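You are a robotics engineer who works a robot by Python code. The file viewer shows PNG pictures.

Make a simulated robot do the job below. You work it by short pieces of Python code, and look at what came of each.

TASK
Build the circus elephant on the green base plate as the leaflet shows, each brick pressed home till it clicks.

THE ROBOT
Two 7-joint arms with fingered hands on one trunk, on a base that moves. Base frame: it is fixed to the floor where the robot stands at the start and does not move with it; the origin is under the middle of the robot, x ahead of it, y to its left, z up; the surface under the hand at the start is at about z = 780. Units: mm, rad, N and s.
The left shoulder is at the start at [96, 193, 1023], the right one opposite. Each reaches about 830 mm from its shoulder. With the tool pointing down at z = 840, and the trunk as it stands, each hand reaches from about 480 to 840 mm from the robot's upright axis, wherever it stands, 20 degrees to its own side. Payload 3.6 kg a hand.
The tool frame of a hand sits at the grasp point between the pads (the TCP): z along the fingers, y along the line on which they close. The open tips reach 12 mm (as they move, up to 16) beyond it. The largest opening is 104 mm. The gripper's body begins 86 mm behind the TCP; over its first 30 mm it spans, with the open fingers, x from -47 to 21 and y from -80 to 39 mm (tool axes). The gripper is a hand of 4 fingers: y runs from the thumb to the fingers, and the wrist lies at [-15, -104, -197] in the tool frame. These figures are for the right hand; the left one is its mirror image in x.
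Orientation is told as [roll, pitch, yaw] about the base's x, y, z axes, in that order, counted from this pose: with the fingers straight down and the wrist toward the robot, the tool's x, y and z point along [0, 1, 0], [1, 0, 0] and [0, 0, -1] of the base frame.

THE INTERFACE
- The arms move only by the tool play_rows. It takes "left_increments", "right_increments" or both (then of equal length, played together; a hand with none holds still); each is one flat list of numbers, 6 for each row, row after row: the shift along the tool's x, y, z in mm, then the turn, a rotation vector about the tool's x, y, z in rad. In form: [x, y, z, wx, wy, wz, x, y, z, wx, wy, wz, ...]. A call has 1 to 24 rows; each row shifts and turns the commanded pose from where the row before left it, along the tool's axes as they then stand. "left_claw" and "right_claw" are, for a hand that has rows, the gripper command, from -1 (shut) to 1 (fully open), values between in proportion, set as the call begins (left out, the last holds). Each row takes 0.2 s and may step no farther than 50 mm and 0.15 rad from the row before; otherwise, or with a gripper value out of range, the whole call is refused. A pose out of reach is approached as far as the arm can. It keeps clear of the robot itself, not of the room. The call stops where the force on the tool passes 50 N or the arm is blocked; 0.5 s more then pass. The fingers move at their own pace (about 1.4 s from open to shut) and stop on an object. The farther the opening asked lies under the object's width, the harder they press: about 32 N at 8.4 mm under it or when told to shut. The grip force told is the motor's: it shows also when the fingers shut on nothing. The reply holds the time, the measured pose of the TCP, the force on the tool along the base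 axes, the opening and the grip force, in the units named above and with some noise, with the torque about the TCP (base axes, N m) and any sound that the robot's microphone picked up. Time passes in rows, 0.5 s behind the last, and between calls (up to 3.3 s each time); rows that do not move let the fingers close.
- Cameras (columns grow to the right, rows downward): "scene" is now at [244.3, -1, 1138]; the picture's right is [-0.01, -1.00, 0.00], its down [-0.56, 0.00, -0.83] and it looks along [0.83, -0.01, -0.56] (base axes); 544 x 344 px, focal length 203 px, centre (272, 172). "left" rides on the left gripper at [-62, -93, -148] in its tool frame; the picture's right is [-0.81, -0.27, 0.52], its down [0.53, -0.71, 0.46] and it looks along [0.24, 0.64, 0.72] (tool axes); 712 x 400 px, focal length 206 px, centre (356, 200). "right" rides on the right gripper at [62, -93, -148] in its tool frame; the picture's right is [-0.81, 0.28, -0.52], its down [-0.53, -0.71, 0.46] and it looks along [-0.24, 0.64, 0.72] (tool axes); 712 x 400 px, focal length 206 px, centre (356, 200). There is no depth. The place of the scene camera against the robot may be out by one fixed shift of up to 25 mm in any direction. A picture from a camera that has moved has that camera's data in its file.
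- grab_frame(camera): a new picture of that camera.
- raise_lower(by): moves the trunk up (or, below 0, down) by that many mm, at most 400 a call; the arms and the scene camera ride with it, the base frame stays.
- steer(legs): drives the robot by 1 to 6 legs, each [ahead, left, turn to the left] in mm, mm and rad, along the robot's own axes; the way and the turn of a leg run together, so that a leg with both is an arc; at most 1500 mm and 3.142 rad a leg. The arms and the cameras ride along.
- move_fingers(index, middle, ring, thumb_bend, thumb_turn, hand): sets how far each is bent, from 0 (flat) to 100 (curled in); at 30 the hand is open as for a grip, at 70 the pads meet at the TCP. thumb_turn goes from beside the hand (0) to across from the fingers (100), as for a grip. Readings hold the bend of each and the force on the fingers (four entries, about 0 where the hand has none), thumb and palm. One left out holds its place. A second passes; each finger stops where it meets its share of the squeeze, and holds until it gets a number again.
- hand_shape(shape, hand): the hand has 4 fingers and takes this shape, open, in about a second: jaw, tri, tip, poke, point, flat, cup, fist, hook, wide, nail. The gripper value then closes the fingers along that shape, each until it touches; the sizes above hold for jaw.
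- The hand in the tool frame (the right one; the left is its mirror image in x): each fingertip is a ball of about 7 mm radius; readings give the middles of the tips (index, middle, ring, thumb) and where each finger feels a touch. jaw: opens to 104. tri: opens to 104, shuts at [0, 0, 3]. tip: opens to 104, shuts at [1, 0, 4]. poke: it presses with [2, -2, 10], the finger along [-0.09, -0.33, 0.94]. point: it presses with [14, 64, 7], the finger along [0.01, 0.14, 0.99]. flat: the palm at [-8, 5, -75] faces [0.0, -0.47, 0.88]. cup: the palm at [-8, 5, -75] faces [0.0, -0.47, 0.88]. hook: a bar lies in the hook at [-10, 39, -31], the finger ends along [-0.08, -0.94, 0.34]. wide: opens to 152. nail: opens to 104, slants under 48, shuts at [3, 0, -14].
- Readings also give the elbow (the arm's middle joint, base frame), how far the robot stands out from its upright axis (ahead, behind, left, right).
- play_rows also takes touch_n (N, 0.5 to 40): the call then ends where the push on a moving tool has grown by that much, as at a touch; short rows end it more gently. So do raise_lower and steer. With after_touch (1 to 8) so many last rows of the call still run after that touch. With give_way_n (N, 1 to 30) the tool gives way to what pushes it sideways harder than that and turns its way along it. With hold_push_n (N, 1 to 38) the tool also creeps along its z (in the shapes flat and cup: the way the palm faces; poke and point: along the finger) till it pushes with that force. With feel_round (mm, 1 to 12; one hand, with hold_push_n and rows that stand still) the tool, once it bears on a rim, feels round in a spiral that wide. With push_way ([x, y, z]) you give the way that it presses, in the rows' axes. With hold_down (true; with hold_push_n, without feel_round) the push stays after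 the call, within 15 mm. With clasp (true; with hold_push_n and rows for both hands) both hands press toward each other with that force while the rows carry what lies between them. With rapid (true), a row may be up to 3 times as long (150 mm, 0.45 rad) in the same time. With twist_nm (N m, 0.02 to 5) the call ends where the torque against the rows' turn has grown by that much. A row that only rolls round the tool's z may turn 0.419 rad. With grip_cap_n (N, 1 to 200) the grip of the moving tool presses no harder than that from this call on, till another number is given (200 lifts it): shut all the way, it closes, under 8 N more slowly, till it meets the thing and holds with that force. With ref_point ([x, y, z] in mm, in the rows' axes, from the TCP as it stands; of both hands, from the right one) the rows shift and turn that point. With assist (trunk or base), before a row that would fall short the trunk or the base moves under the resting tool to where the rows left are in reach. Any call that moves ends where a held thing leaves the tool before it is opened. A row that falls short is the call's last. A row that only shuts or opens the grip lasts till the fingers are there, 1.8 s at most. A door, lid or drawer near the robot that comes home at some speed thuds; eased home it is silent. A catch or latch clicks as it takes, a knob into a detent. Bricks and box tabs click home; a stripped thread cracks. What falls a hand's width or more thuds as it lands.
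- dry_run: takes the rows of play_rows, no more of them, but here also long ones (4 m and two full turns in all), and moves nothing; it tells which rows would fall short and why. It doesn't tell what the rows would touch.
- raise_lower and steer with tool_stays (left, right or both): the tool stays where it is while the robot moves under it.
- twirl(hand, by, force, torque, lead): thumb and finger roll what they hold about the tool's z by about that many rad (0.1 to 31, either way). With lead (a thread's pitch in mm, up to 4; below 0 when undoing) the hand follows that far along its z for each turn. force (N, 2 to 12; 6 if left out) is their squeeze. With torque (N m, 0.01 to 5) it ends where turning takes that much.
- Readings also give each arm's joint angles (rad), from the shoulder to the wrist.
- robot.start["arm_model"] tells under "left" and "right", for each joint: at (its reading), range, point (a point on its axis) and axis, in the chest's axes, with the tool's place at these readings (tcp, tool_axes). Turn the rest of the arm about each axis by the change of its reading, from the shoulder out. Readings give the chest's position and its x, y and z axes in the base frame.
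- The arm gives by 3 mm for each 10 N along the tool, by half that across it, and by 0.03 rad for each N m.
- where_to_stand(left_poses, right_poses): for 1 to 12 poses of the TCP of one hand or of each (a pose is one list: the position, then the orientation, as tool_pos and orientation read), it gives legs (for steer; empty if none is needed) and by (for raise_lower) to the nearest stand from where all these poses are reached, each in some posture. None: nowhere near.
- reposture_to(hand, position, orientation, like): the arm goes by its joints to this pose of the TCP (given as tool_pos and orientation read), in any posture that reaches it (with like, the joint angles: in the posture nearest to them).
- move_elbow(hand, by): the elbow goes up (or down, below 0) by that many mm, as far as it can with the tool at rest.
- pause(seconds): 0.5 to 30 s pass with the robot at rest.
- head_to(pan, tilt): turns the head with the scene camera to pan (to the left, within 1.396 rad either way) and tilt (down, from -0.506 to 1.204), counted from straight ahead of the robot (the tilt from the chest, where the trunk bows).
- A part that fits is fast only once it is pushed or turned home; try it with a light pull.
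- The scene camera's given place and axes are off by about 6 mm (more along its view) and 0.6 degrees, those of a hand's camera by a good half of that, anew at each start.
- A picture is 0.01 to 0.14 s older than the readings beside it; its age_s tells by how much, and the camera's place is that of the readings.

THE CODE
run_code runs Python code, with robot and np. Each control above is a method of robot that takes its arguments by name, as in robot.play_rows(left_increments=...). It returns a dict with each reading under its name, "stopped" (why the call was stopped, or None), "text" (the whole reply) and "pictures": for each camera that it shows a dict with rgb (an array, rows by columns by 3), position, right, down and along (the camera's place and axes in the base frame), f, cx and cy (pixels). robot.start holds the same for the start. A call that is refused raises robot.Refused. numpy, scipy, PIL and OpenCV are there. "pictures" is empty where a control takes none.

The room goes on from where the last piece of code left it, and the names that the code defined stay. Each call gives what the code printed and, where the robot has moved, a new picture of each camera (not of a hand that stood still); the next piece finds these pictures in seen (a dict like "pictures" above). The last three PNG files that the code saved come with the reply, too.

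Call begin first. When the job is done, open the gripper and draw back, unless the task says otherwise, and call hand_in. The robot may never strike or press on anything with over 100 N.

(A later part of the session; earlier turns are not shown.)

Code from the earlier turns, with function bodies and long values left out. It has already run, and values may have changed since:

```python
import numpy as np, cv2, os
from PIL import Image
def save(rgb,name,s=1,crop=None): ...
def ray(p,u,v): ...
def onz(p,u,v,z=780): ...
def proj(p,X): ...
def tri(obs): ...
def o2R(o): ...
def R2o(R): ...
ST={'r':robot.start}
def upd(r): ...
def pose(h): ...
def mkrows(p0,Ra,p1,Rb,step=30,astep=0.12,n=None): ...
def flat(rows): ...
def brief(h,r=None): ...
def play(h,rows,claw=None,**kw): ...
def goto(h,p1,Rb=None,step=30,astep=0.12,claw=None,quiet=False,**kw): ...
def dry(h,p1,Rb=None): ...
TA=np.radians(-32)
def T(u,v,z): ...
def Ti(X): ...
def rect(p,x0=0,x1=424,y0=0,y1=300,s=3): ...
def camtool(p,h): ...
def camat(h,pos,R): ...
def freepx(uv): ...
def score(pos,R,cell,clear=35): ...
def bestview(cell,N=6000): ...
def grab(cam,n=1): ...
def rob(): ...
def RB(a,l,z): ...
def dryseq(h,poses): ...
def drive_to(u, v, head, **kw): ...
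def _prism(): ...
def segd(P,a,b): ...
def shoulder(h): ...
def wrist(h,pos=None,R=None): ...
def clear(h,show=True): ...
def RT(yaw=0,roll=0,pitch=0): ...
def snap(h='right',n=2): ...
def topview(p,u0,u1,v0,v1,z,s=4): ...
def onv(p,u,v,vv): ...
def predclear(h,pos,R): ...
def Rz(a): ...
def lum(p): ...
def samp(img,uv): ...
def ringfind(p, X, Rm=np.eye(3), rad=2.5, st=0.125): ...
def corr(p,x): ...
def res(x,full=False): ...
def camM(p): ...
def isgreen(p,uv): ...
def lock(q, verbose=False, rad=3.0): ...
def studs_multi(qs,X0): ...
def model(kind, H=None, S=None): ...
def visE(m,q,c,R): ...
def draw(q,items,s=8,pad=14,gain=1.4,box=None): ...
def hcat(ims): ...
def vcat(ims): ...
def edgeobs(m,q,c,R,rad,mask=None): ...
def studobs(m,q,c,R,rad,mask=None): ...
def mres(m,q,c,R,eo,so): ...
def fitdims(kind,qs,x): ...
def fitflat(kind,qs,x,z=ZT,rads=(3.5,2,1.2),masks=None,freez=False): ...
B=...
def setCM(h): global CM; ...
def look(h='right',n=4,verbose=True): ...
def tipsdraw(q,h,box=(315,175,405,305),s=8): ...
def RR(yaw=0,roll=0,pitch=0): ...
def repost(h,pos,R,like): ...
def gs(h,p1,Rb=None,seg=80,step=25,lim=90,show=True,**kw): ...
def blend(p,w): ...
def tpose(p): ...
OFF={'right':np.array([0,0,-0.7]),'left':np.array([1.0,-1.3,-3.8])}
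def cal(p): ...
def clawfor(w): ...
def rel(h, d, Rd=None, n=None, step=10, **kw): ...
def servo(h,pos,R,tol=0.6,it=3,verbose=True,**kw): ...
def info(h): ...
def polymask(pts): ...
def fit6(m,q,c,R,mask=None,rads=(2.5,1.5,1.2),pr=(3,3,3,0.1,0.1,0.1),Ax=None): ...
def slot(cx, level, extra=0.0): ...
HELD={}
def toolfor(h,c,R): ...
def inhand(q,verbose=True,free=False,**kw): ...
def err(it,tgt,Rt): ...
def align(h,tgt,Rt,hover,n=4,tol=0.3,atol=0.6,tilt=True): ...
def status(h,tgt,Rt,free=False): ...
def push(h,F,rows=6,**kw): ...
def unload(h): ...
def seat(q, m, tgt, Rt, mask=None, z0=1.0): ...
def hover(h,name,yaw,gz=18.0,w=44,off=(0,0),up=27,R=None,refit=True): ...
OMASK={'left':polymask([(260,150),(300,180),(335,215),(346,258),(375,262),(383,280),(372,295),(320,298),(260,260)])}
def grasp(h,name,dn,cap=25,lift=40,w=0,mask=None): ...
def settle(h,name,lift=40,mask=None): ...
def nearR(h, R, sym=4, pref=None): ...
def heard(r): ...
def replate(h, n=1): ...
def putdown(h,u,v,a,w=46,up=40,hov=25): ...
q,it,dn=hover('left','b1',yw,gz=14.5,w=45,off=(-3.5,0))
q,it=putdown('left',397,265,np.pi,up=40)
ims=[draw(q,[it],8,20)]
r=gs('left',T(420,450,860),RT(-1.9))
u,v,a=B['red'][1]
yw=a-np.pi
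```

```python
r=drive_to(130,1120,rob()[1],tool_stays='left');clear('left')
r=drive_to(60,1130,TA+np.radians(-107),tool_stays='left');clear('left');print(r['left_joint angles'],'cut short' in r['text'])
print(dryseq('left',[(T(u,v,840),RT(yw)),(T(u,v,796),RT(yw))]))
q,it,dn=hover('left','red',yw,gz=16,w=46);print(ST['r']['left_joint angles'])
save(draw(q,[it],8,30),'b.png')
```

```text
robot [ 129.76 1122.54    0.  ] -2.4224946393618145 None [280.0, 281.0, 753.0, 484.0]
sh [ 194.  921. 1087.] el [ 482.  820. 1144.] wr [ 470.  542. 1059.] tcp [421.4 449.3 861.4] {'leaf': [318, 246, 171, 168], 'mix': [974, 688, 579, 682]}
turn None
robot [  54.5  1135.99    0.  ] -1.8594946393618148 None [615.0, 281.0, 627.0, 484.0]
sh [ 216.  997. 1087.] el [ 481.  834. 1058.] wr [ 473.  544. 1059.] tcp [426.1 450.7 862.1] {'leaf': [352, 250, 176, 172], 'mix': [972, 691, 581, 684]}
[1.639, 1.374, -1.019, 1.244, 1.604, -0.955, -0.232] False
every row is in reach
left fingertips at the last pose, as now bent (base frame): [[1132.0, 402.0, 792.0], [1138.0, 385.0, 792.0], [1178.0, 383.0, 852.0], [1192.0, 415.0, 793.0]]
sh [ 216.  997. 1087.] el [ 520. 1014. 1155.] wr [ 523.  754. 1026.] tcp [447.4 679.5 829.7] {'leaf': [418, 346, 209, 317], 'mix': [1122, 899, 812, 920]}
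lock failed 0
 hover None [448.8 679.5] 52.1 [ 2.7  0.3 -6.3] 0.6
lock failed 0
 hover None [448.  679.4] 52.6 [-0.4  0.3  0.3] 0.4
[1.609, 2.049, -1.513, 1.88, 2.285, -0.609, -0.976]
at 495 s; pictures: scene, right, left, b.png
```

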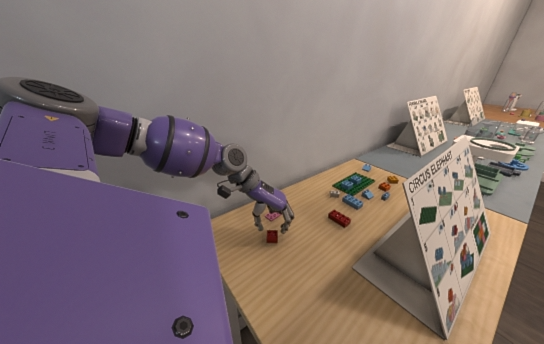

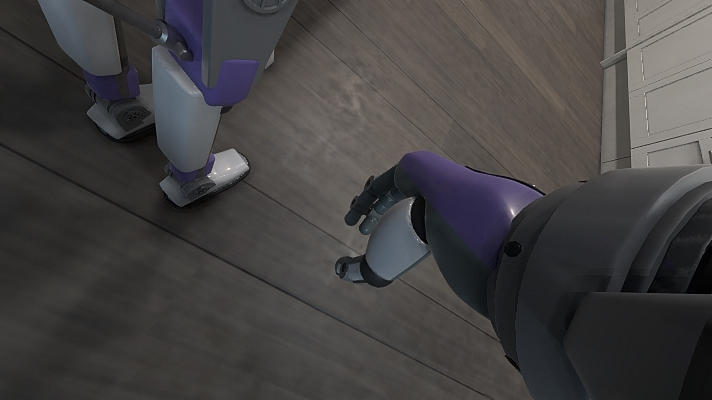

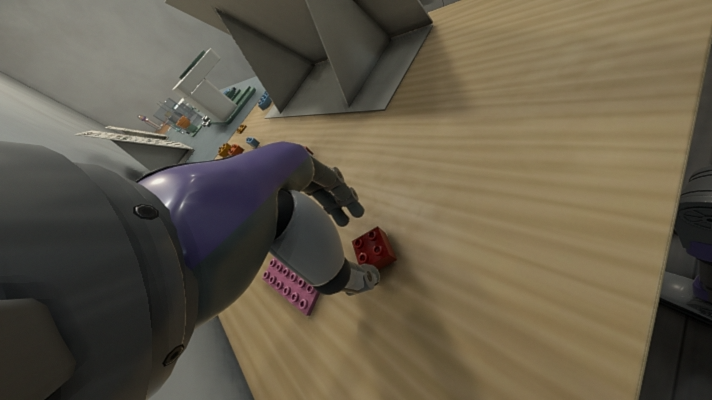

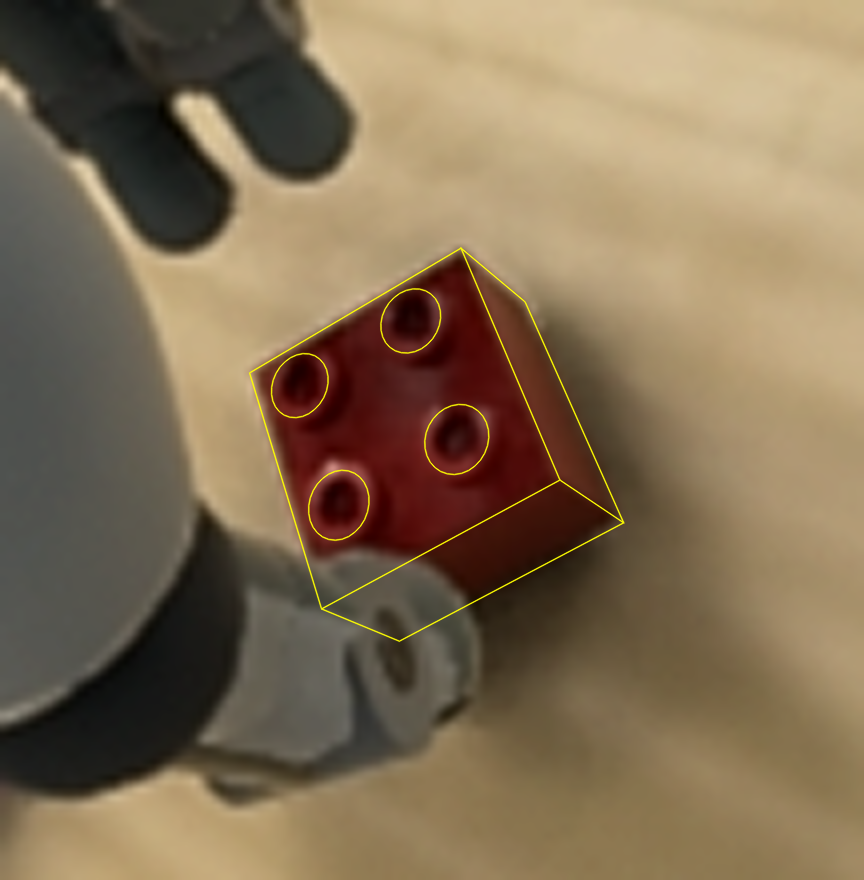

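```python
q=grasp('left','red',dn,cap=18,lift=40)
assert q is not None and 20<ST['r']['left_width']<32
a_now=B['red'][1][2]+np.radians(67)
r=gs('left',T(490,580,850),RT(-1.6))
q,it=putdown('left',520,455,a_now,up=45)
r=gs('left',T(515,590,860),RT(-1.46))
r=play('left',[[0]*6]*7,claw=1);info('left')
r=upd(robot.hand_shape(shape='wide',hand='left'));info('left')
r=play('left',[[0]*6]*5,claw=112/76-1);info('left')
```

```text
left w 25.1 gf 18.4 ff [8.2, 8.6, 0.0, 0.0, 16.7, 0.0] F [0.7, 0.3, -0.6] tips [[-8.9, 18.5, 4.5], [8.2, 19.0, 4.7], [24.6, -5.1, -65.2], [-0.1, -21.7, 3.3]] stop None
   > left_touch: [[-9.1, 13.9, 3.9], [7.8, 13.7, 3.5], -, [0.3, -16.7, 3.1]]
lock failed 0
 expect [ 0.59  1.68 17.21]
 inhand [ 1.07 -0.89 17.23] rpy [ -1.7   0.  140.4] 28 2 0.53 [0.32 0.39 0.15] [0.9 0.8 0.6]
lock failed 0
 inhand [ 0.53  0.15 18.15] rpy [ -1.3  -0.3 142.3] 29 2 0.53 [0.39 0.77 1.29] [0.7 0.6 0.5]
 inhand [ 0.29 -0.28 17.22] rpy [ -1.4  -0.1 142.4] 30 2 0.61 [0.19 0.32 0.15] [0.7 0.5 0.5]
25.3 [9.0, 8.9, 0.1, 0.1, 17.9, 0.1]
sh [ 216.  997. 1088.] el [ 509.  937. 1179.] wr [ 507.  684. 1044.] tcp [488.3 579.3 847.8] {'leaf': [412, 302, 228, 227], 'mix': [1097, 830, 721, 801]}
sh [ 215.  997. 1086.] el [ 487.  848. 1027.] wr [ 492.  558. 1030.] tcp [521.5 454.9 834.4] {'leaf': [362, 269, 257, 205], 'mix': [984, 704, 615, 639]}
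 down [-1.7 -0.1  1.1] True
[] [0.6, -0.1, -0.3]
red [516.7 454.1] 118.8
sh [ 215.  997. 1086.] el [ 505.  950. 1202.] wr [ 518.  695. 1057.] tcp [514.8 590.4 859.8] {'leaf': [415, 316, 257, 238], 'mix': [1109, 846, 737, 805]}
left w 97.0 gf 0.0 ff [0.1, 0.0, 0.0, 0.1, 0.1, 0.1] F [-0.6, -0.5, 0.6] tips [[-9.1, 58.3, 3.2], [8.9, 58.1, 3.7], [24.4, -6.9, -56.5], [-0.2, -59.6, 1.1]] stop None
left w 151.1 gf 0.1 ff [0.0, 0.1, 0.1, 0.0, 0.1, 0.0] F [0.0, -1.0, -0.4] tips [[-5.8, 81.4, -14.2], [10.9, 81.1, -11.9], [27.8, 79.3, -14.0], [0.9, -82.8, -15.2]] stop None
left w 111.0 gf 0.1 ff [0.1, 0.1, 0.1, 0.0, 0.0, 0.1] F [0.7, -0.1, -0.5] tips [[-5.5, 61.7, 1.9], [10.9, 63.1, 2.1], [28.0, 64.8, -2.2], [0.1, -63.3, 0.3]] stop None
at 527 s; pictures: scene, left, a.png
```

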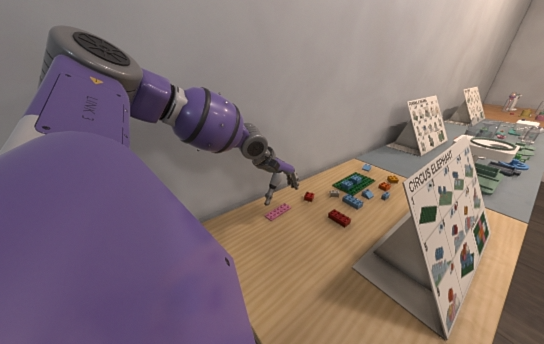

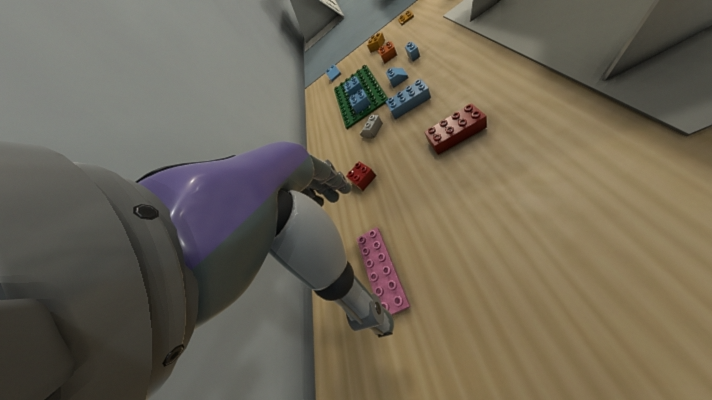

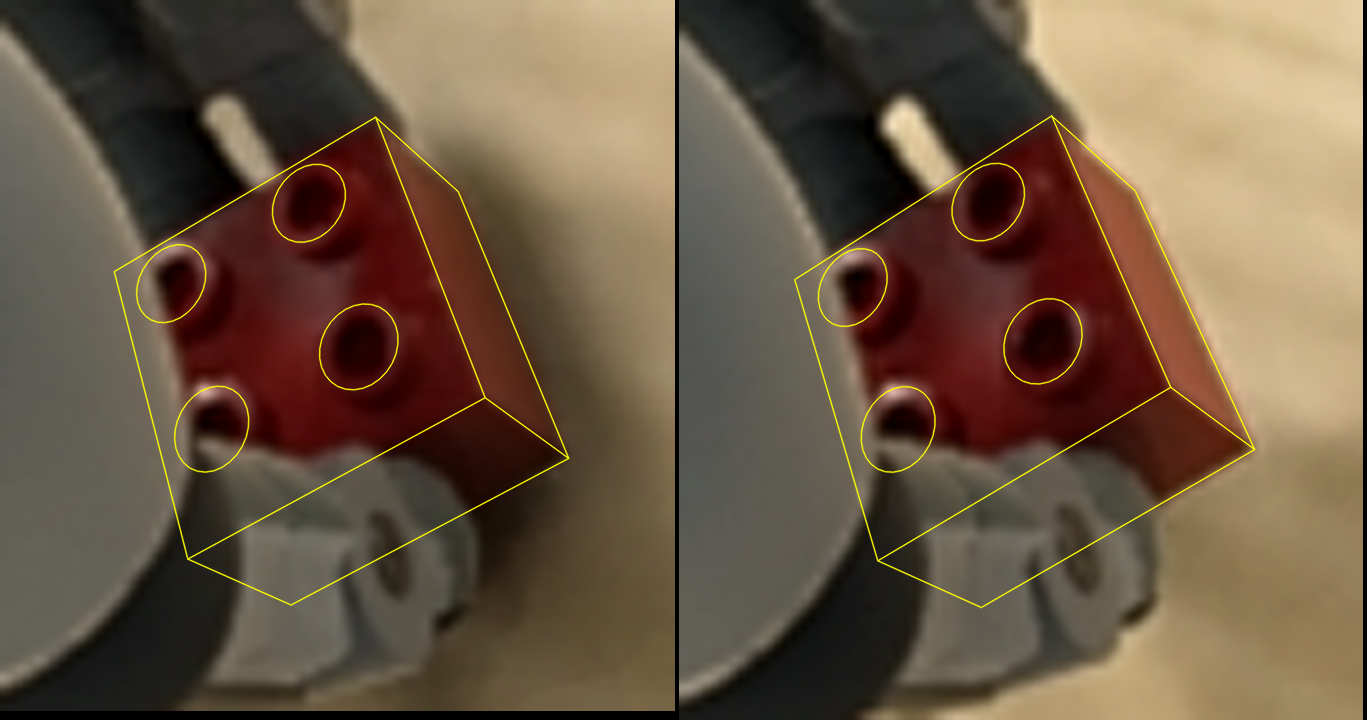

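```python
OM0=OMASK['left']
WM=polymask([(260,150),(300,165),(345,178),(352,195),(335,207),(328,215),(352,262),(372,290),(394,312),(395,338),(350,332),(325,300),(260,260)])
OMASK['left']=WM
u,v,a=B['pink'][1]
cf=clawfor
clawfor=lambda w:w/76-1
q,it,dn=hover('left','pink',a-np.pi,gz=10,w=109,off=(0,2.5),up=20)
ims=[draw(q,[it],6,25)]
r=rel('left',dn+[0,0,6],step=3,touch_n=2);print(r['stopped'])
r=rel('left',[0,0,-12],n=16,touch_n=2);info('left');print(Ti(pose('left')[0]-OFF['left']))
q=look('left',4,False);x,it=fitflat((6,2,'P'),[q],B['pink'][1],masks=[WM]);ims.append(draw(q,[it],6,25));tp,tR=tpose(q);print(tR.T@(it[1]-tp));save(hcat(ims),'b.png')
```

```text
sh [ 215.  997. 1086.] el [ 506.  934. 1183.] wr [ 527.  698. 1015.] tcp [522.9 592.9 817.8] {'leaf': [411, 327, 256, 253], 'mix': [1095, 845, 747, 807]}
lock failed 3
 hover None [527.4 592.9] 96.2 [ 3.4 -0.1 -7.3] 0.1
lock failed 0
 hover None [526.7 592.8] 96.3 [-0.8  0.6  0.3] 0.2
lock failed 3
 hover None [526.8 593.2] 96.3 [ 0.4 -0.4  0.5] 0.4
None
left w 108.7 gf 0.1 ff [0.0, 0.1, 0.0, 0.1, 0.1, 0.0] F [-0.1, -1.5, 0.5] tips [[-5.8, 60.8, 2.2], [12.2, 62.3, 2.1], [28.3, 61.8, -0.7], [0.5, -62.0, 0.3]] stop stopped in row 14 (left hand): the force on the tool changed by as much as was asked; the commanded pose now lies on the row's line, as far along as the tool got
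   > stopped in row 14 (left hand): the force on the tool changed by as much as was asked; the commanded pose now lies on the row's line, as far along as the tool got
[525.46 592.61 792.9 ]
lock failed 0
[ 1.07 -0.29 10.3 ]
at 536 s; pictures: scene, left, b.png
```

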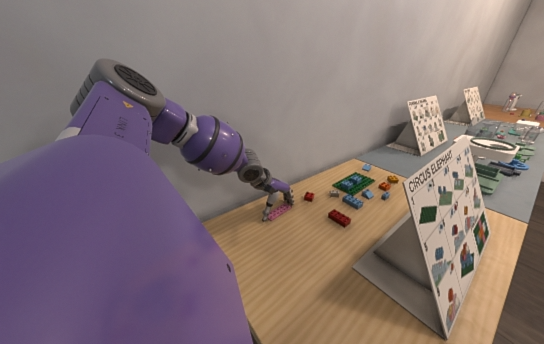

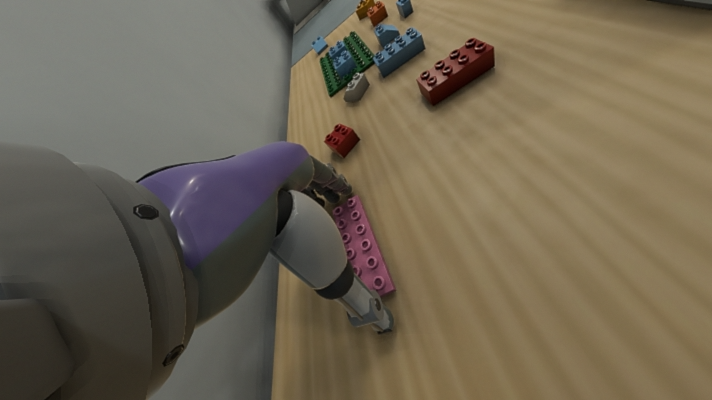

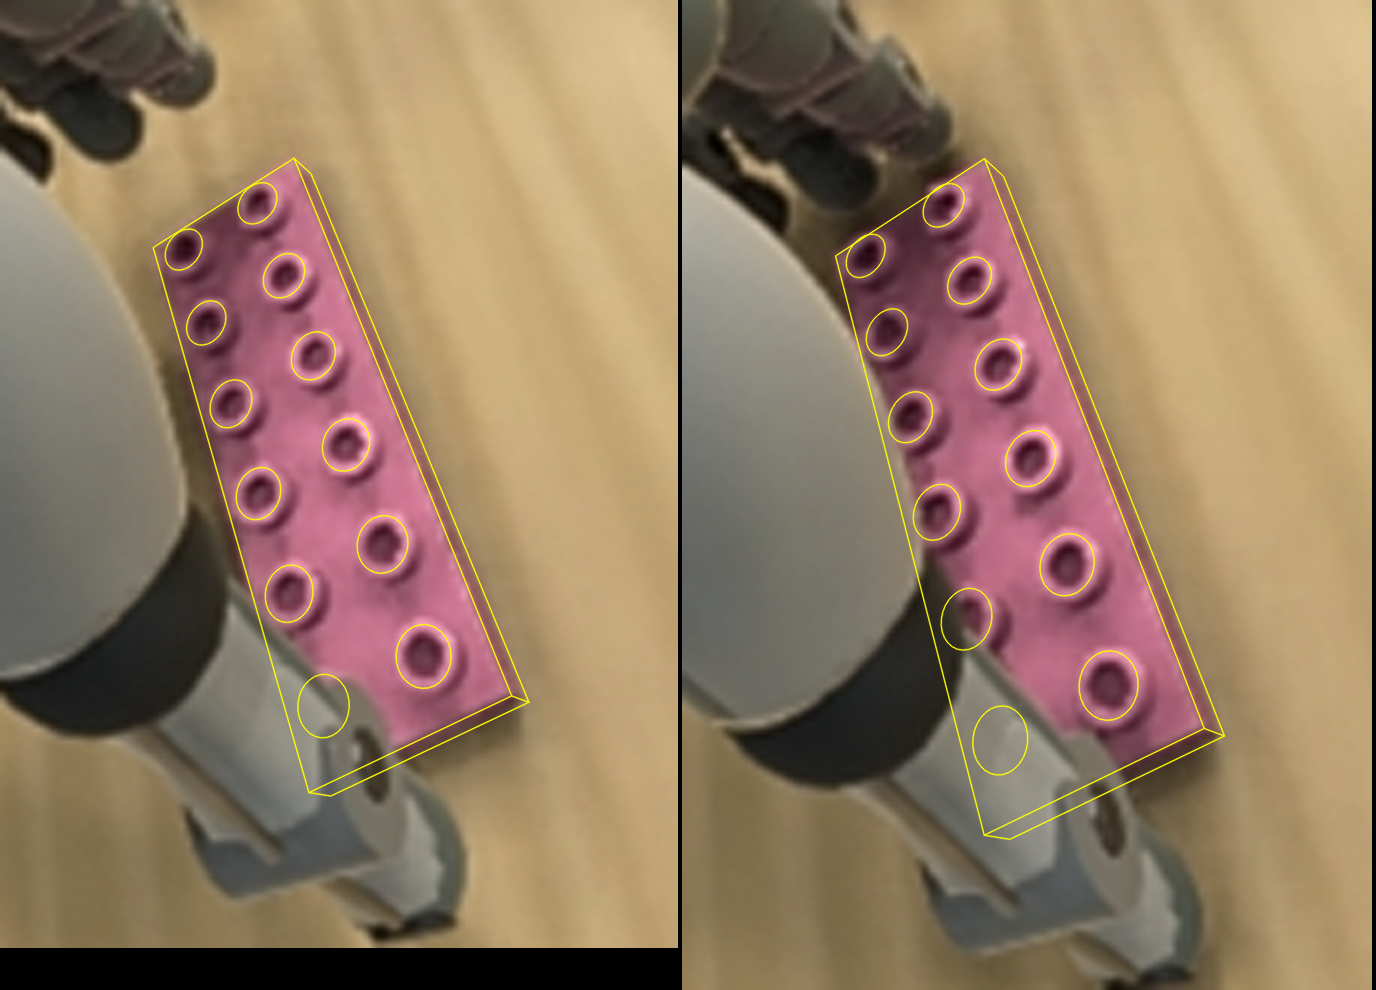

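```python
r=play('left',[[0]*6]*8,claw=clawfor(84),grip_cap_n=7,hold_push_n=2.5);info('left');print(Ti(pose('left')[0]-OFF['left']))
q=settle('left','pink',lift=12,mask=WM);info('left')
```

```text
left w 96.0 gf 7.0 ff [5.4, 1.0, 0.1, 0.0, 5.7, 0.0] F [-0.2, -0.4, 2.4] tips [[-6.2, 52.8, 5.2], [11.1, 53.6, 3.8], [27.3, 49.2, 0.2], [-0.4, -53.4, 3.5]] stop None
   > left_touch: [[-6.1, 48.1, 5.6], [11.1, 47.9, 6.6], -, [-0.1, -47.3, 5.9]]
[527.47 593.17 794.5 ]
lock failed 0
 expect [ 0.1  -1.01 11.91]
 inhand [ 1.1  -0.06 11.93] rpy [  -0.6   -0.3 -176.3] 40 7 0.37 [0.2  0.15 0.15] [0.3 0.9 0.1]
lock failed 0
 inhand [ 2.22  0.02 12.94] rpy [   0.    -3.3 -176. ] 38 0 0.88 [0.77 1.12 2.33] [1.5 1.7 0.5]
 inhand [ 1.94  0.15 11.91] rpy [  -0.6   -2.1 -176.5] 38 0 0.77 [0.23 0.35 0.15] [0.8 1.5 0.4]
87.6 [0.1, 0.1, 0.0, 0.0, 0.1, 0.0]
left w 87.6 gf 1.9 ff [0.1, 0.1, 0.0, 0.0, 0.1, 0.0] F [0.2, -0.2, 0.1] tips [[-5.0, 48.1, 5.9], [11.6, 50.3, 4.6], [27.3, 50.4, -0.1], [-0.5, -48.3, 2.3]] stop None
at 540 s; pictures: scene, left, a.png
```

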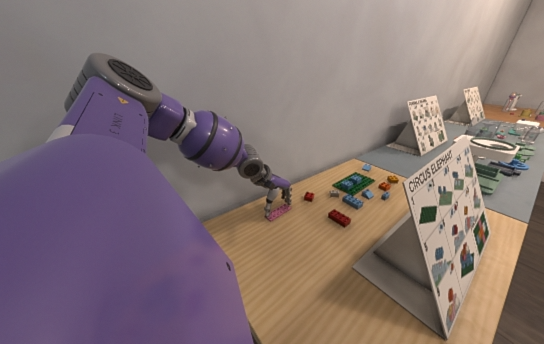

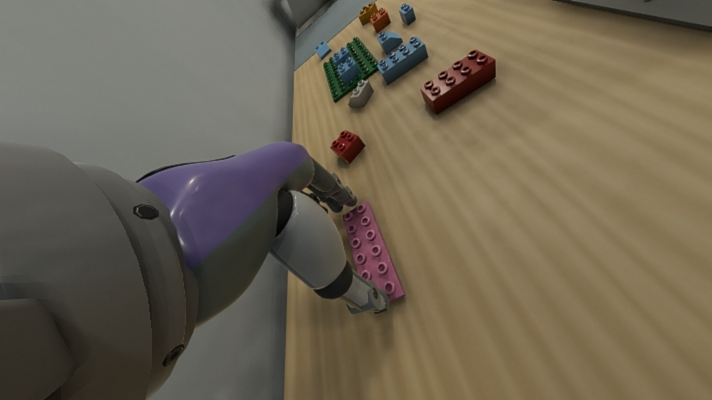

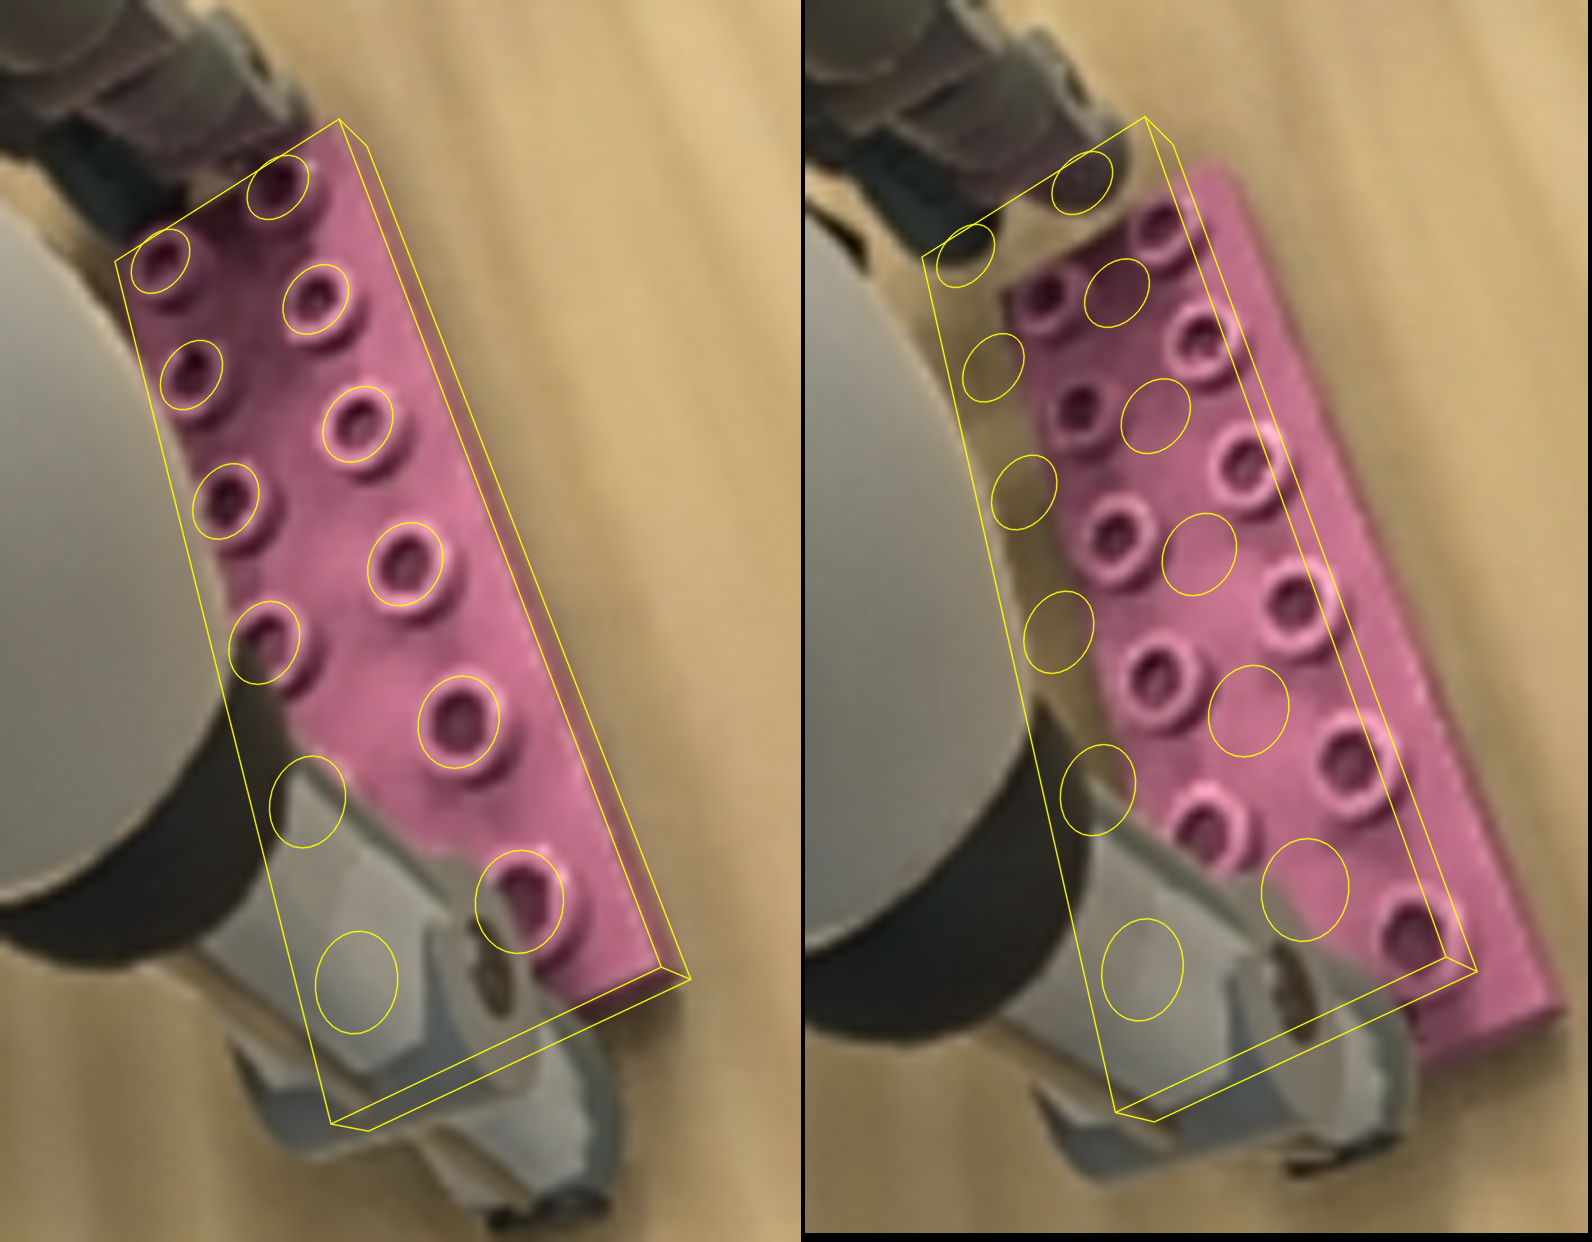

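```python
del HELD['left'];clawfor=cf
r=rel('left',[0,0,45],step=8)
r=upd(robot.hand_shape(shape='nail',hand='left'));info('left')
r=play('left',[[0]*6]*7,claw=clawfor(43));info('left')
u,v,a=B['pink'][1]
r=gs('left',T(520,595,850),RT(a-np.pi/2));print(r['left_joint angles'])
q=look('left',4,False);x,it=fitflat((6,2,'P'),[q],B['pink'][1],masks=[OM0]);print(x)
save(hcat([draw(q,[it],6,25),tipsdraw(q,'left',box=(300,175,400,305),s=6)]),'b.png')
```

```text
left w 104.0 gf 0.1 ff [0.0, 0.1, 0.0, 0.1, 0.0, 0.0] F [-0.5, 1.0, -0.9] tips [[0.3, 59.9, 2.0], [9.1, -3.9, -41.9], [25.3, -6.3, -51.6], [0.4, -59.2, 1.4]] stop None
left w 43.2 gf 0.0 ff [0.1, 0.0, 0.0, 0.1, 0.1, 0.0] F [-1.1, 0.3, 0.3] tips [[-1.5, 27.9, -13.3], [9.1, -3.8, -46.4], [24.6, -6.6, -55.6], [-0.6, -29.5, -15.4]] stop None
sh [ 215.  997. 1086.] el [ 505.  874. 1070.] wr [ 416.  598. 1049.] tcp [520.7 595.9 852.2] {'leaf': [381, 193, 193, 212], 'mix': [1017, 730, 727, 651]}
[1.131, 1.518, -0.618, 1.667, 0.955, -1.824, 2.035]
lock failed 0
[524.96 593.96   1.66 781.7 ]
at 550 s; pictures: scene, left, b.png
```

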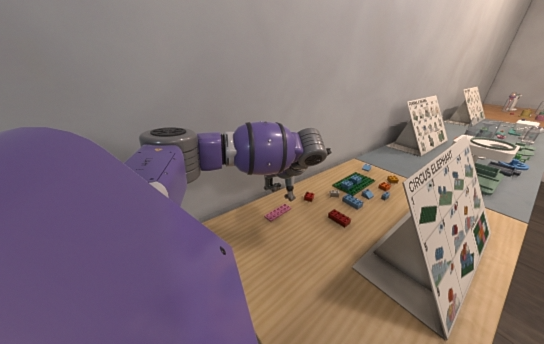

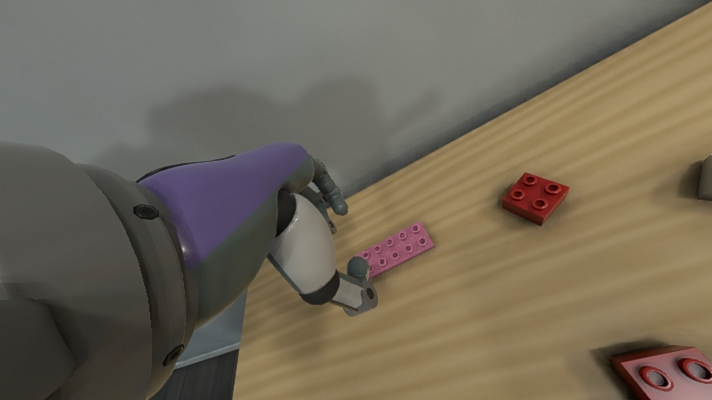

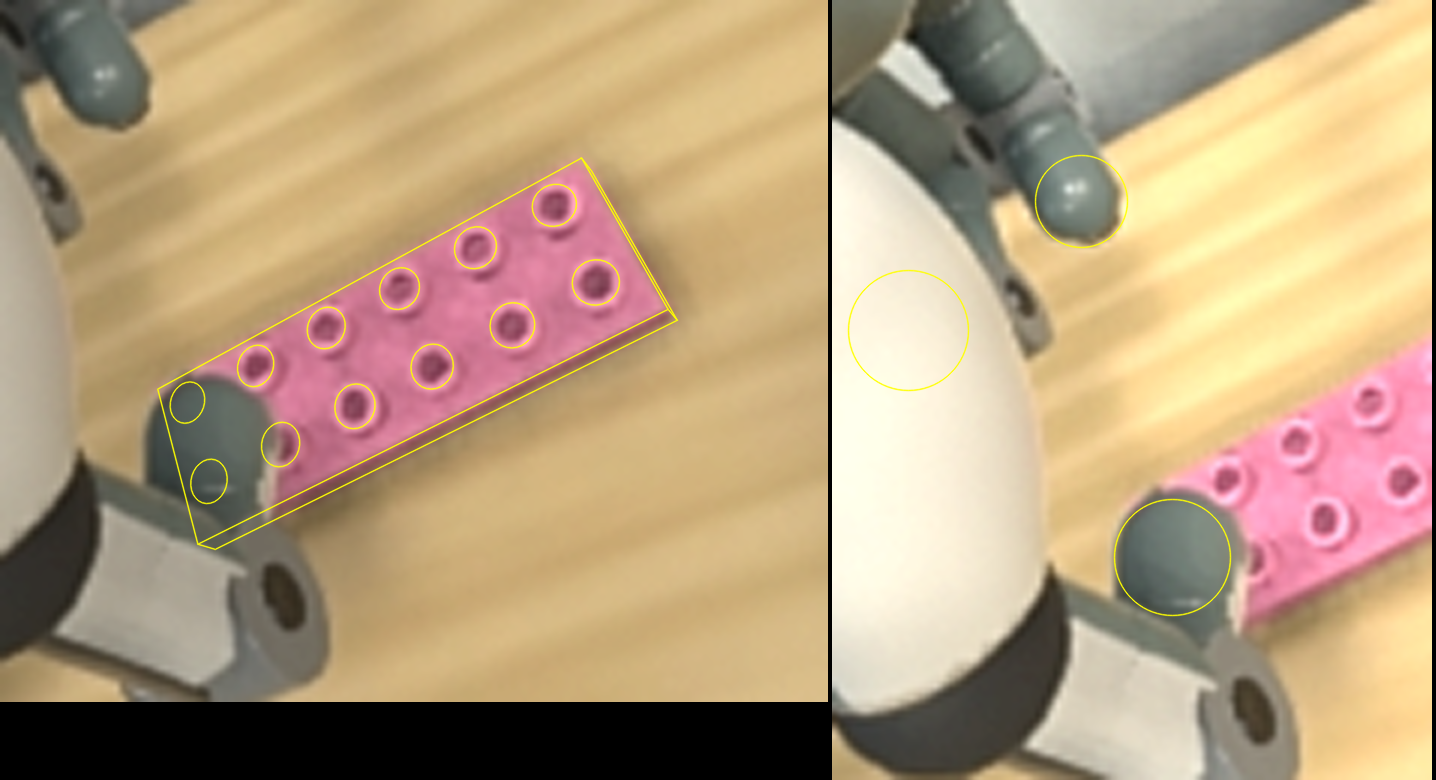

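```python
B['pink']=(B['pink'][0],x[:3])
NM=polymask([(260,150),(300,165),(335,190),(349,208),(345,216),(335,215),(337,262),(346,268),(349,256),(366,256),(370,275),(379,295),(376,310),(345,318),(325,302),(260,270)])
OMASK['left']=NM
q,it,dn=hover('left','pink',x[2]-np.pi/2,gz=-6,w=43,off=(1.0,0),up=22)
r=rel('left',dn+[0,0,7],step=3,touch_n=2);print(r['stopped'])
r=rel('left',[0,0,-12],n=16,touch_n=2);info('left');print(Ti(pose('left')[0]-OFF['left']))
q=look('left',4,False);x,it=fitflat((6,2,'P'),[q],B['pink'][1],masks=[NM]);tp,tR=tpose(q);print(tR.T@(it[1]-tp));save(draw(q,[it],7,25),'b.png')
r=play('left',[[0]*6]*8,claw=-1,grip_cap_n=5,hold_push_n=3);info('left');print(Ti(pose('left')[0]-OFF['left']))
q=settle('left','pink',lift=12,mask=NM);info('left')
```

```text
sh [ 215.  997. 1086.] el [ 503.  872. 1062.] wr [420. 602. 999.] tcp [524.7 595.9 801.3] {'leaf': [380, 204, 204, 225], 'mix': [1014, 728, 728, 652]}
lock failed 0
 hover None [524.6 593.9] 95.5 [ 0.4 -1.5 -5.4] 0.4
lock failed 0
 hover None [525.  594.8] 95.5 [ 0.5  1.1 -1.7] 0.4
lock failed 0
 hover None [525.1 594.5] 95.3 [0.1 0.6 0. ] 0.3
None
left w 42.7 gf 0.0 ff [1.7, 0.0, 0.1, 0.0, 0.0, 0.0] F [-0.6, 0.0, 2.0] tips [[-1.5, 27.9, -13.3], [9.1, -3.8, -46.4], [24.6, -6.6, -55.6], [-1.1, -29.5, -15.2]] stop stopped in row 14 (left hand): the force on the tool changed by as much as was asked; the commanded pose now lies on the row's line, as far along as the tool got
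   > left_touch: [[-4.5, 24.8, -6.2], -, -, -]
   > stopped in row 14 (left hand): the force on the tool changed by as much as was asked; the commanded pose now lies on the row's line, as far along as the tool got
[524.97 594.9  776.6 ]
lock failed 0
[-0.67 -1.   -6.02]
left w 26.4 gf 5.3 ff [9.0, 0.0, 0.1, 0.1, 6.9, 0.1] F [-0.5, 0.4, 3.9] tips [[-2.0, 20.1, -13.9], [9.3, -3.5, -56.6], [25.4, -4.9, -63.5], [-2.6, -22.9, -14.7]] stop None
   > left_touch: [[-1.2, 14.8, -9.6], -, -, [-0.3, -16.8, -10.7]]
[524.34 595.92 775.9 ]
lock failed 0
 expect [-0.39 -1.35 -6.67]
 inhand [-0.54 -1.21 -6.62] rpy [   0.    -0.4 -176.7] 34 6 0.57 [0.25 0.22 0.15] [0.6 0.8 0.5]
lock failed 0
 inhand [-1.91 -1.7  -4.23] rpy [   0.2    4.8 -178.5] 24 2 0.82 [0.53 0.52 0.64] [0.9 1.6 0.7]
 inhand [-3.36 -3.62 -6.63] rpy [   2.3    8.  -179.5] 27 2 1.14 [0.4  0.23 0.15] [0.9 1.2 0.6]
25.9 [5.2, 0.0, 0.0, 0.0, 5.3, 0.0]
left w 25.9 gf 4.5 ff [5.2, 0.0, 0.0, 0.0, 5.3, 0.0] F [0.7, 0.6, -0.5] tips [[-2.4, 20.6, -13.1], [9.3, -3.5, -56.6], [25.4, -4.9, -63.5], [-0.9, -21.8, -13.8]] stop None
   > left_touch: [[0.0, 14.6, -8.6], -, -, [1.4, -17.6, -8.5]]
at 563 s; pictures: scene, left, b.png
```

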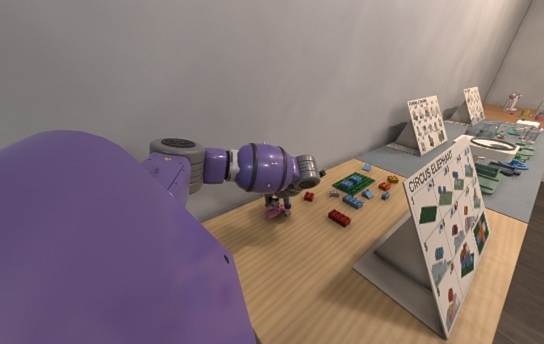

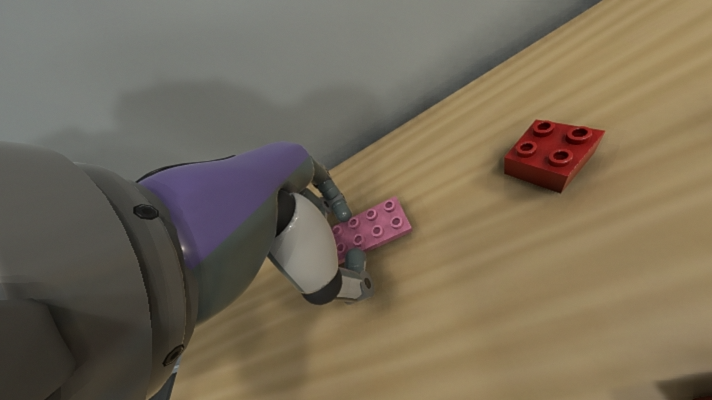

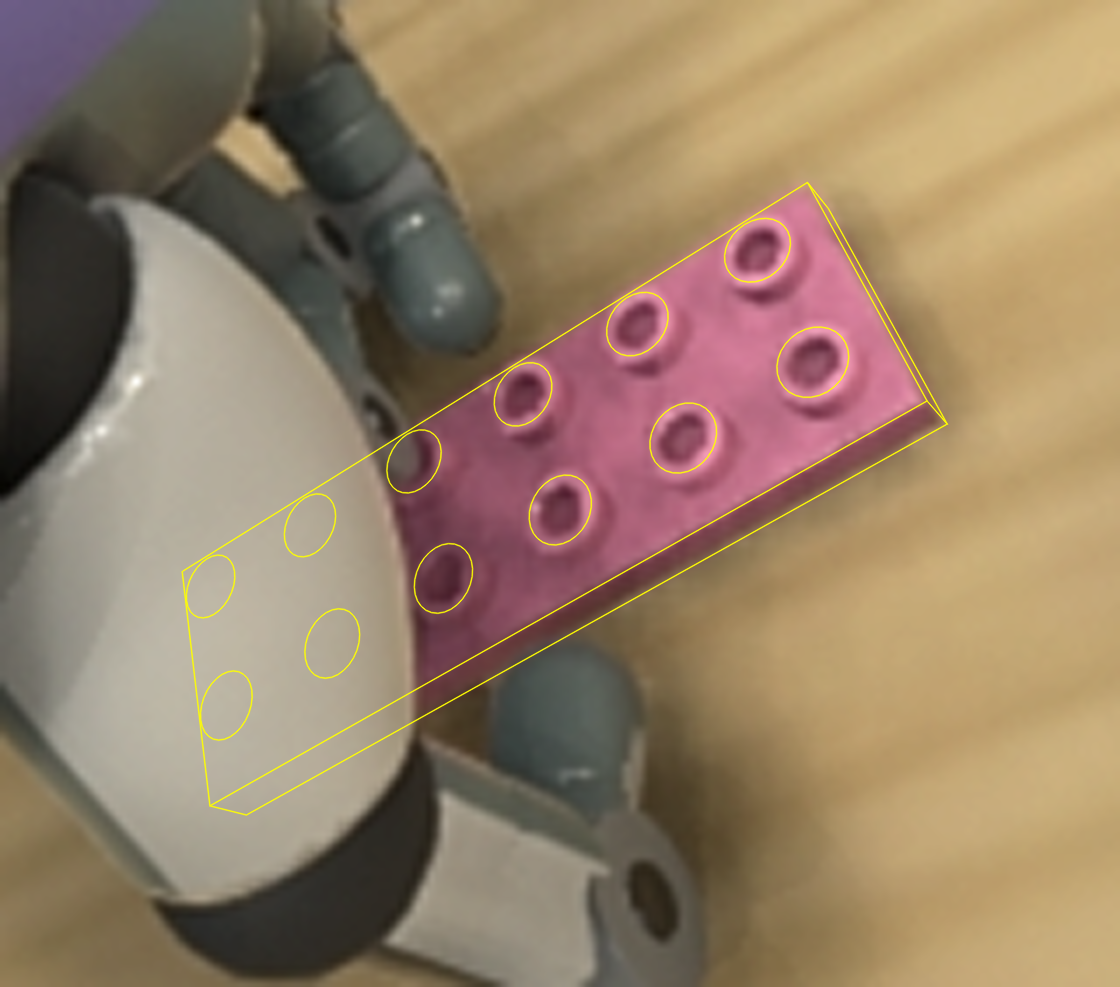

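```python
r=rel('left',[0,0,-16],n=16,touch_n=2);info('left')
r=play('left',[[0]*6]*6,claw=clawfor(44));del HELD['left']
r=rel('left',[0,0,55],step=6)
r=upd(robot.hand_shape(shape='tri',hand='left'));r=play('left',[[0]*6]*6,claw=clawfor(43));OMASK['left']=OM0
q,it,dn=hover('left','pink',B['pink'][1][2]-np.pi/2,gz=11,w=43,up=22)
r=rel('left',dn+[0,0,6],step=3,touch_n=2);print(r['stopped'])
r=rel('left',[0,0,-12],n=16,touch_n=2);print(Ti(pose('left')[0]-OFF['left']))
r=play('left',[[0]*6]*8,claw=-1,grip_cap_n=7,hold_push_n=4);info('left');print(Ti(pose('left')[0]-OFF['left']))
q=settle('left','pink',lift=12);info('left')
Image.open('a.png').resize((1200,int(1200*Image.open('a.png').height/Image.open('a.png').width))).save('c.png')
```

```text
left w 25.9 gf 4.8 ff [4.8, 0.1, 0.0, 0.0, 5.6, 0.0] F [0.2, 1.0, 0.5] tips [[-2.8, 20.1, -13.5], [9.3, -3.5, -56.6], [25.4, -4.9, -63.5], [-1.8, -22.2, -14.2]] stop stopped in row 10 (left hand): the force on the tool changed by as much as was asked; the commanded pose now lies on the row's line, as far along as the tool got
   > left_touch: [[0.9, 15.6, -8.2], -, -, [-0.3, -16.5, -7.7]]
   > stopped in row 10 (left hand): the force on the tool changed by as much as was asked; the commanded pose now lies on the row's line, as far along as the tool got
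sh [ 215.  997. 1086.] el [ 504.  872. 1060.] wr [ 422.  597. 1018.] tcp [526.  592.7 820.6] {'leaf': [380, 201, 201, 221], 'mix': [1014, 725, 724, 648]}
lock failed 0
 hover None [524.7 593.8] 94.8 [-0.5  1.3 -8.3] 0.6
lock failed 0
 hover None [524.5 594.2] 95.0 [0.5 0.4 0.4] 0.4
None
[523.75 594.97 793.6 ]
left w 25.5 gf 4.8 ff [2.3, 2.3, 0.0, 0.0, 4.5, 0.0] F [-0.2, -1.0, 4.8] tips [[-9.2, 17.9, 3.6], [8.7, 18.3, 3.3], [24.9, -6.0, -62.3], [-0.2, -20.6, 3.3]] stop None
   > left_touch: [[-9.2, 15.6, 7.8], [9.8, 15.5, 6.7], -, [0.1, -16.1, 7.4]]
[525.13 596.54 795.3 ]
lock failed 0
 expect [-1.37 -1.52 13.  ]
 inhand [-1.07 -2.03 13.05] rpy [   1.1    0.3 -176.9] 35 7 0.63 [0.19 0.17 0.15] [0.6 0.7 0.4]
lock failed 0
 inhand [-0.89 -0.92 15.33] rpy [  -6.8    0.1 -173.1] 10 2 0.69 [0.95 0.76 1.42] [2.7 2.7 0.9]
 inhand [-2.14 -2.34 13.02] rpy [  -6.1    2.8 -174.4] 8 3 3.5 [0.36 0.44 0.15] [2.6 1.4 0.5]
4.6 [0.0, 0.0, 0.0, 0.0, 0.1, 0.1]
left w 4.6 gf 0.1 ff [0.0, 0.0, 0.0, 0.0, 0.1, 0.1] F [1.2, 0.0, -0.4] tips [[-9.8, 9.1, 3.8], [9.4, 8.8, 4.2], [24.7, -7.7, -55.5], [-0.8, -11.1, 2.9]] stop None
at 585 s; pictures: scene, left, c.png
```

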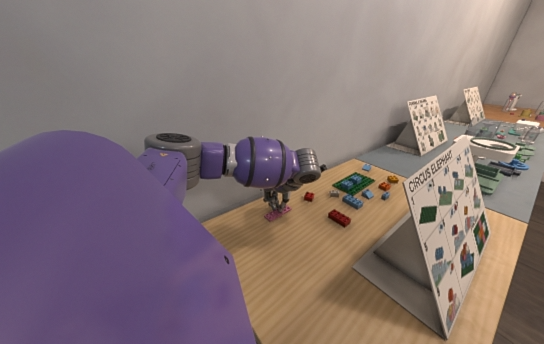

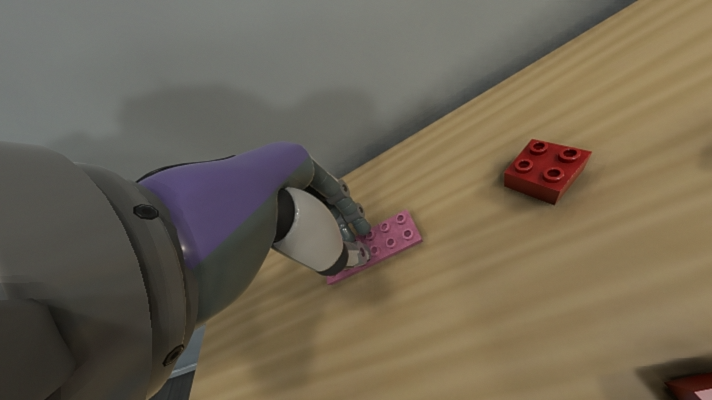

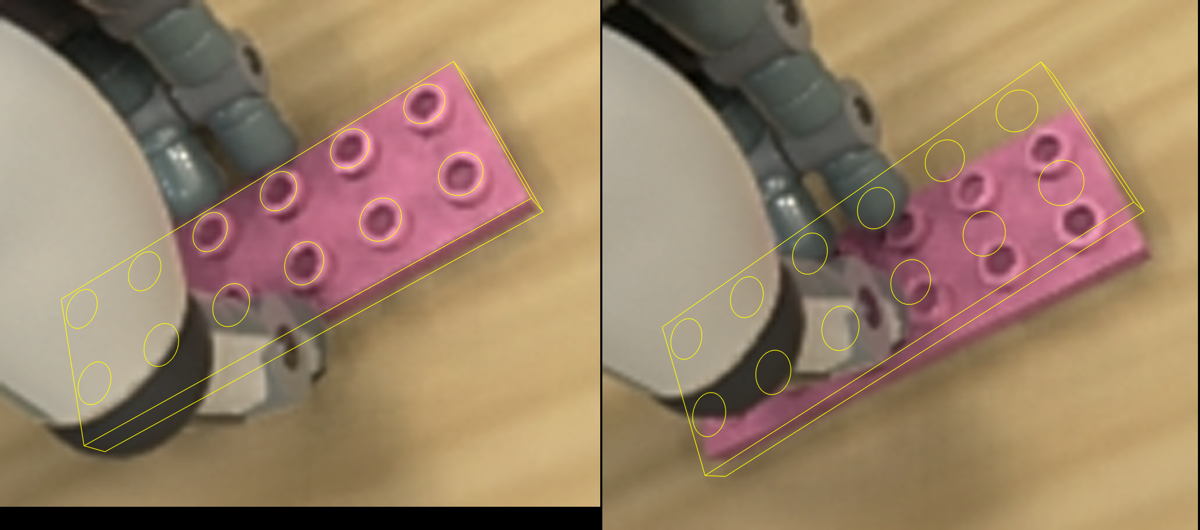

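```python
del HELD['left']
r=rel('left',[0,0,35],step=8)
r=upd(robot.hand_shape(shape='nail',hand='left'));r=play('left',[[0]*6]*7,claw=clawfor(43));OMASK['left']=NM
def nailpick(h,name,yaw,off=(0,0),cap2=10,lift=12):
    q,it,dn=hover(h,name,yaw,gz=-6,w=43,off=off,up=22)
    r=rel(h,dn+[0,0,7],step=3,touch_n=2)
    if r['stopped']: raise RuntimeError('early touch')
    r=rel(h,[0,0,-12],n=16,touch_n=2);print(Ti(pose(h)[0]-OFF[h]),r[h+'_finger forces'])
    r=play(h,[[0]*6]*8,claw=-1,grip_cap_n=5,hold_push_n=3);info(h)
    r=play(h,[[0]*6]*4,claw=-1,grip_cap_n=cap2,hold_push_n=3);info(h)
    q=settle(h,name,lift=lift,mask=OMASK[h]);info(h);return q
q=nailpick('left','pink',B['pink'][1][2]-np.pi/2,off=(0.3,0))
Image.open('a.png').resize((1200,int(1200*Image.open('a.png').height/Image.open('a.png').width))).save('c.png')
```

```text
sh [ 215.  997. 1086.] el [ 501.  872. 1060.] wr [ 419.  602. 1000.] tcp [525.5 595.2 803.6] {'leaf': [379, 203, 203, 224], 'mix': [1013, 728, 727, 651]}
lock failed 0
 hover None [524.  596.2] 92.5 [-0.2  1.1 -8.1] 2.4
lock failed 0
 hover None [523.7 596.4] 92.7 [-0.3  0.8 -0.1] 0.5
lock failed 0
 hover None [523.4 595.7] 92.5 [-0.8 -0.6 -0. ] 0.4
[523.46 595.25 776.6 ] [1.2, 0.1, 0.0, 0.0, 0.1, 0.0]
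left w 26.3 gf 5.3 ff [7.2, 0.0, 0.0, 0.0, 6.3, 0.1] F [-0.2, -1.5, 3.1] tips [[-3.8, 20.0, -13.4], [9.3, -1.9, -56.5], [25.0, -4.7, -63.2], [-2.2, -22.5, -15.1]] stop None
   > left_touch: [[-1.1, 15.6, -9.8], -, -, [-0.4, -16.2, -9.7]]
left w 26.3 gf 10.2 ff [10.5, 0.0, 0.0, 0.0, 10.2, 0.1] F [0.4, 0.1, 2.4] tips [[-1.2, 19.8, -14.0], [9.1, -1.8, -58.0], [24.8, -4.1, -65.9], [-2.2, -22.5, -15.1]] stop None
   > left_touch: [[0.5, 14.9, -10.4], -, -, [-0.2, -17.3, -8.8]]
lock failed 0
 expect [ 0.86 -0.38 -6.48]
 inhand [ 0.48 -0.94 -6.44] rpy [  -0.2   -0.8 -179.8] 34 6 0.56 [0.26 0.21 0.15] [0.5 0.8 0.5]
lock failed 0
 inhand [ 0.75 -0.22 -4.72] rpy [  -2.4   -4.5 -179.6] 34 6 0.55 [0.25 0.49 0.69] [0.7 0.9 0.5]
 inhand [ 0.49 -1.41 -6.42] rpy [  -1.4   -5.2 -179.3] 33 6 0.7 [0.25 0.2  0.15] [0.6 0.9 0.5]
25.8 [8.7, 0.1, 0.0, 0.0, 9.0, 0.0]
left w 25.8 gf 9.8 ff [8.7, 0.1, 0.0, 0.0, 9.0, 0.0] F [0.6, 0.4, -0.6] tips [[-1.2, 19.8, -14.0], [9.1, -1.8, -58.0], [24.8, -4.1, -65.9], [-1.7, -21.1, -14.3]] stop None
   > left_touch: [[0.9, 15.2, -8.7], -, -, [0.4, -17.4, -9.4]]
at 604 s; pictures: scene, left, c.png
```

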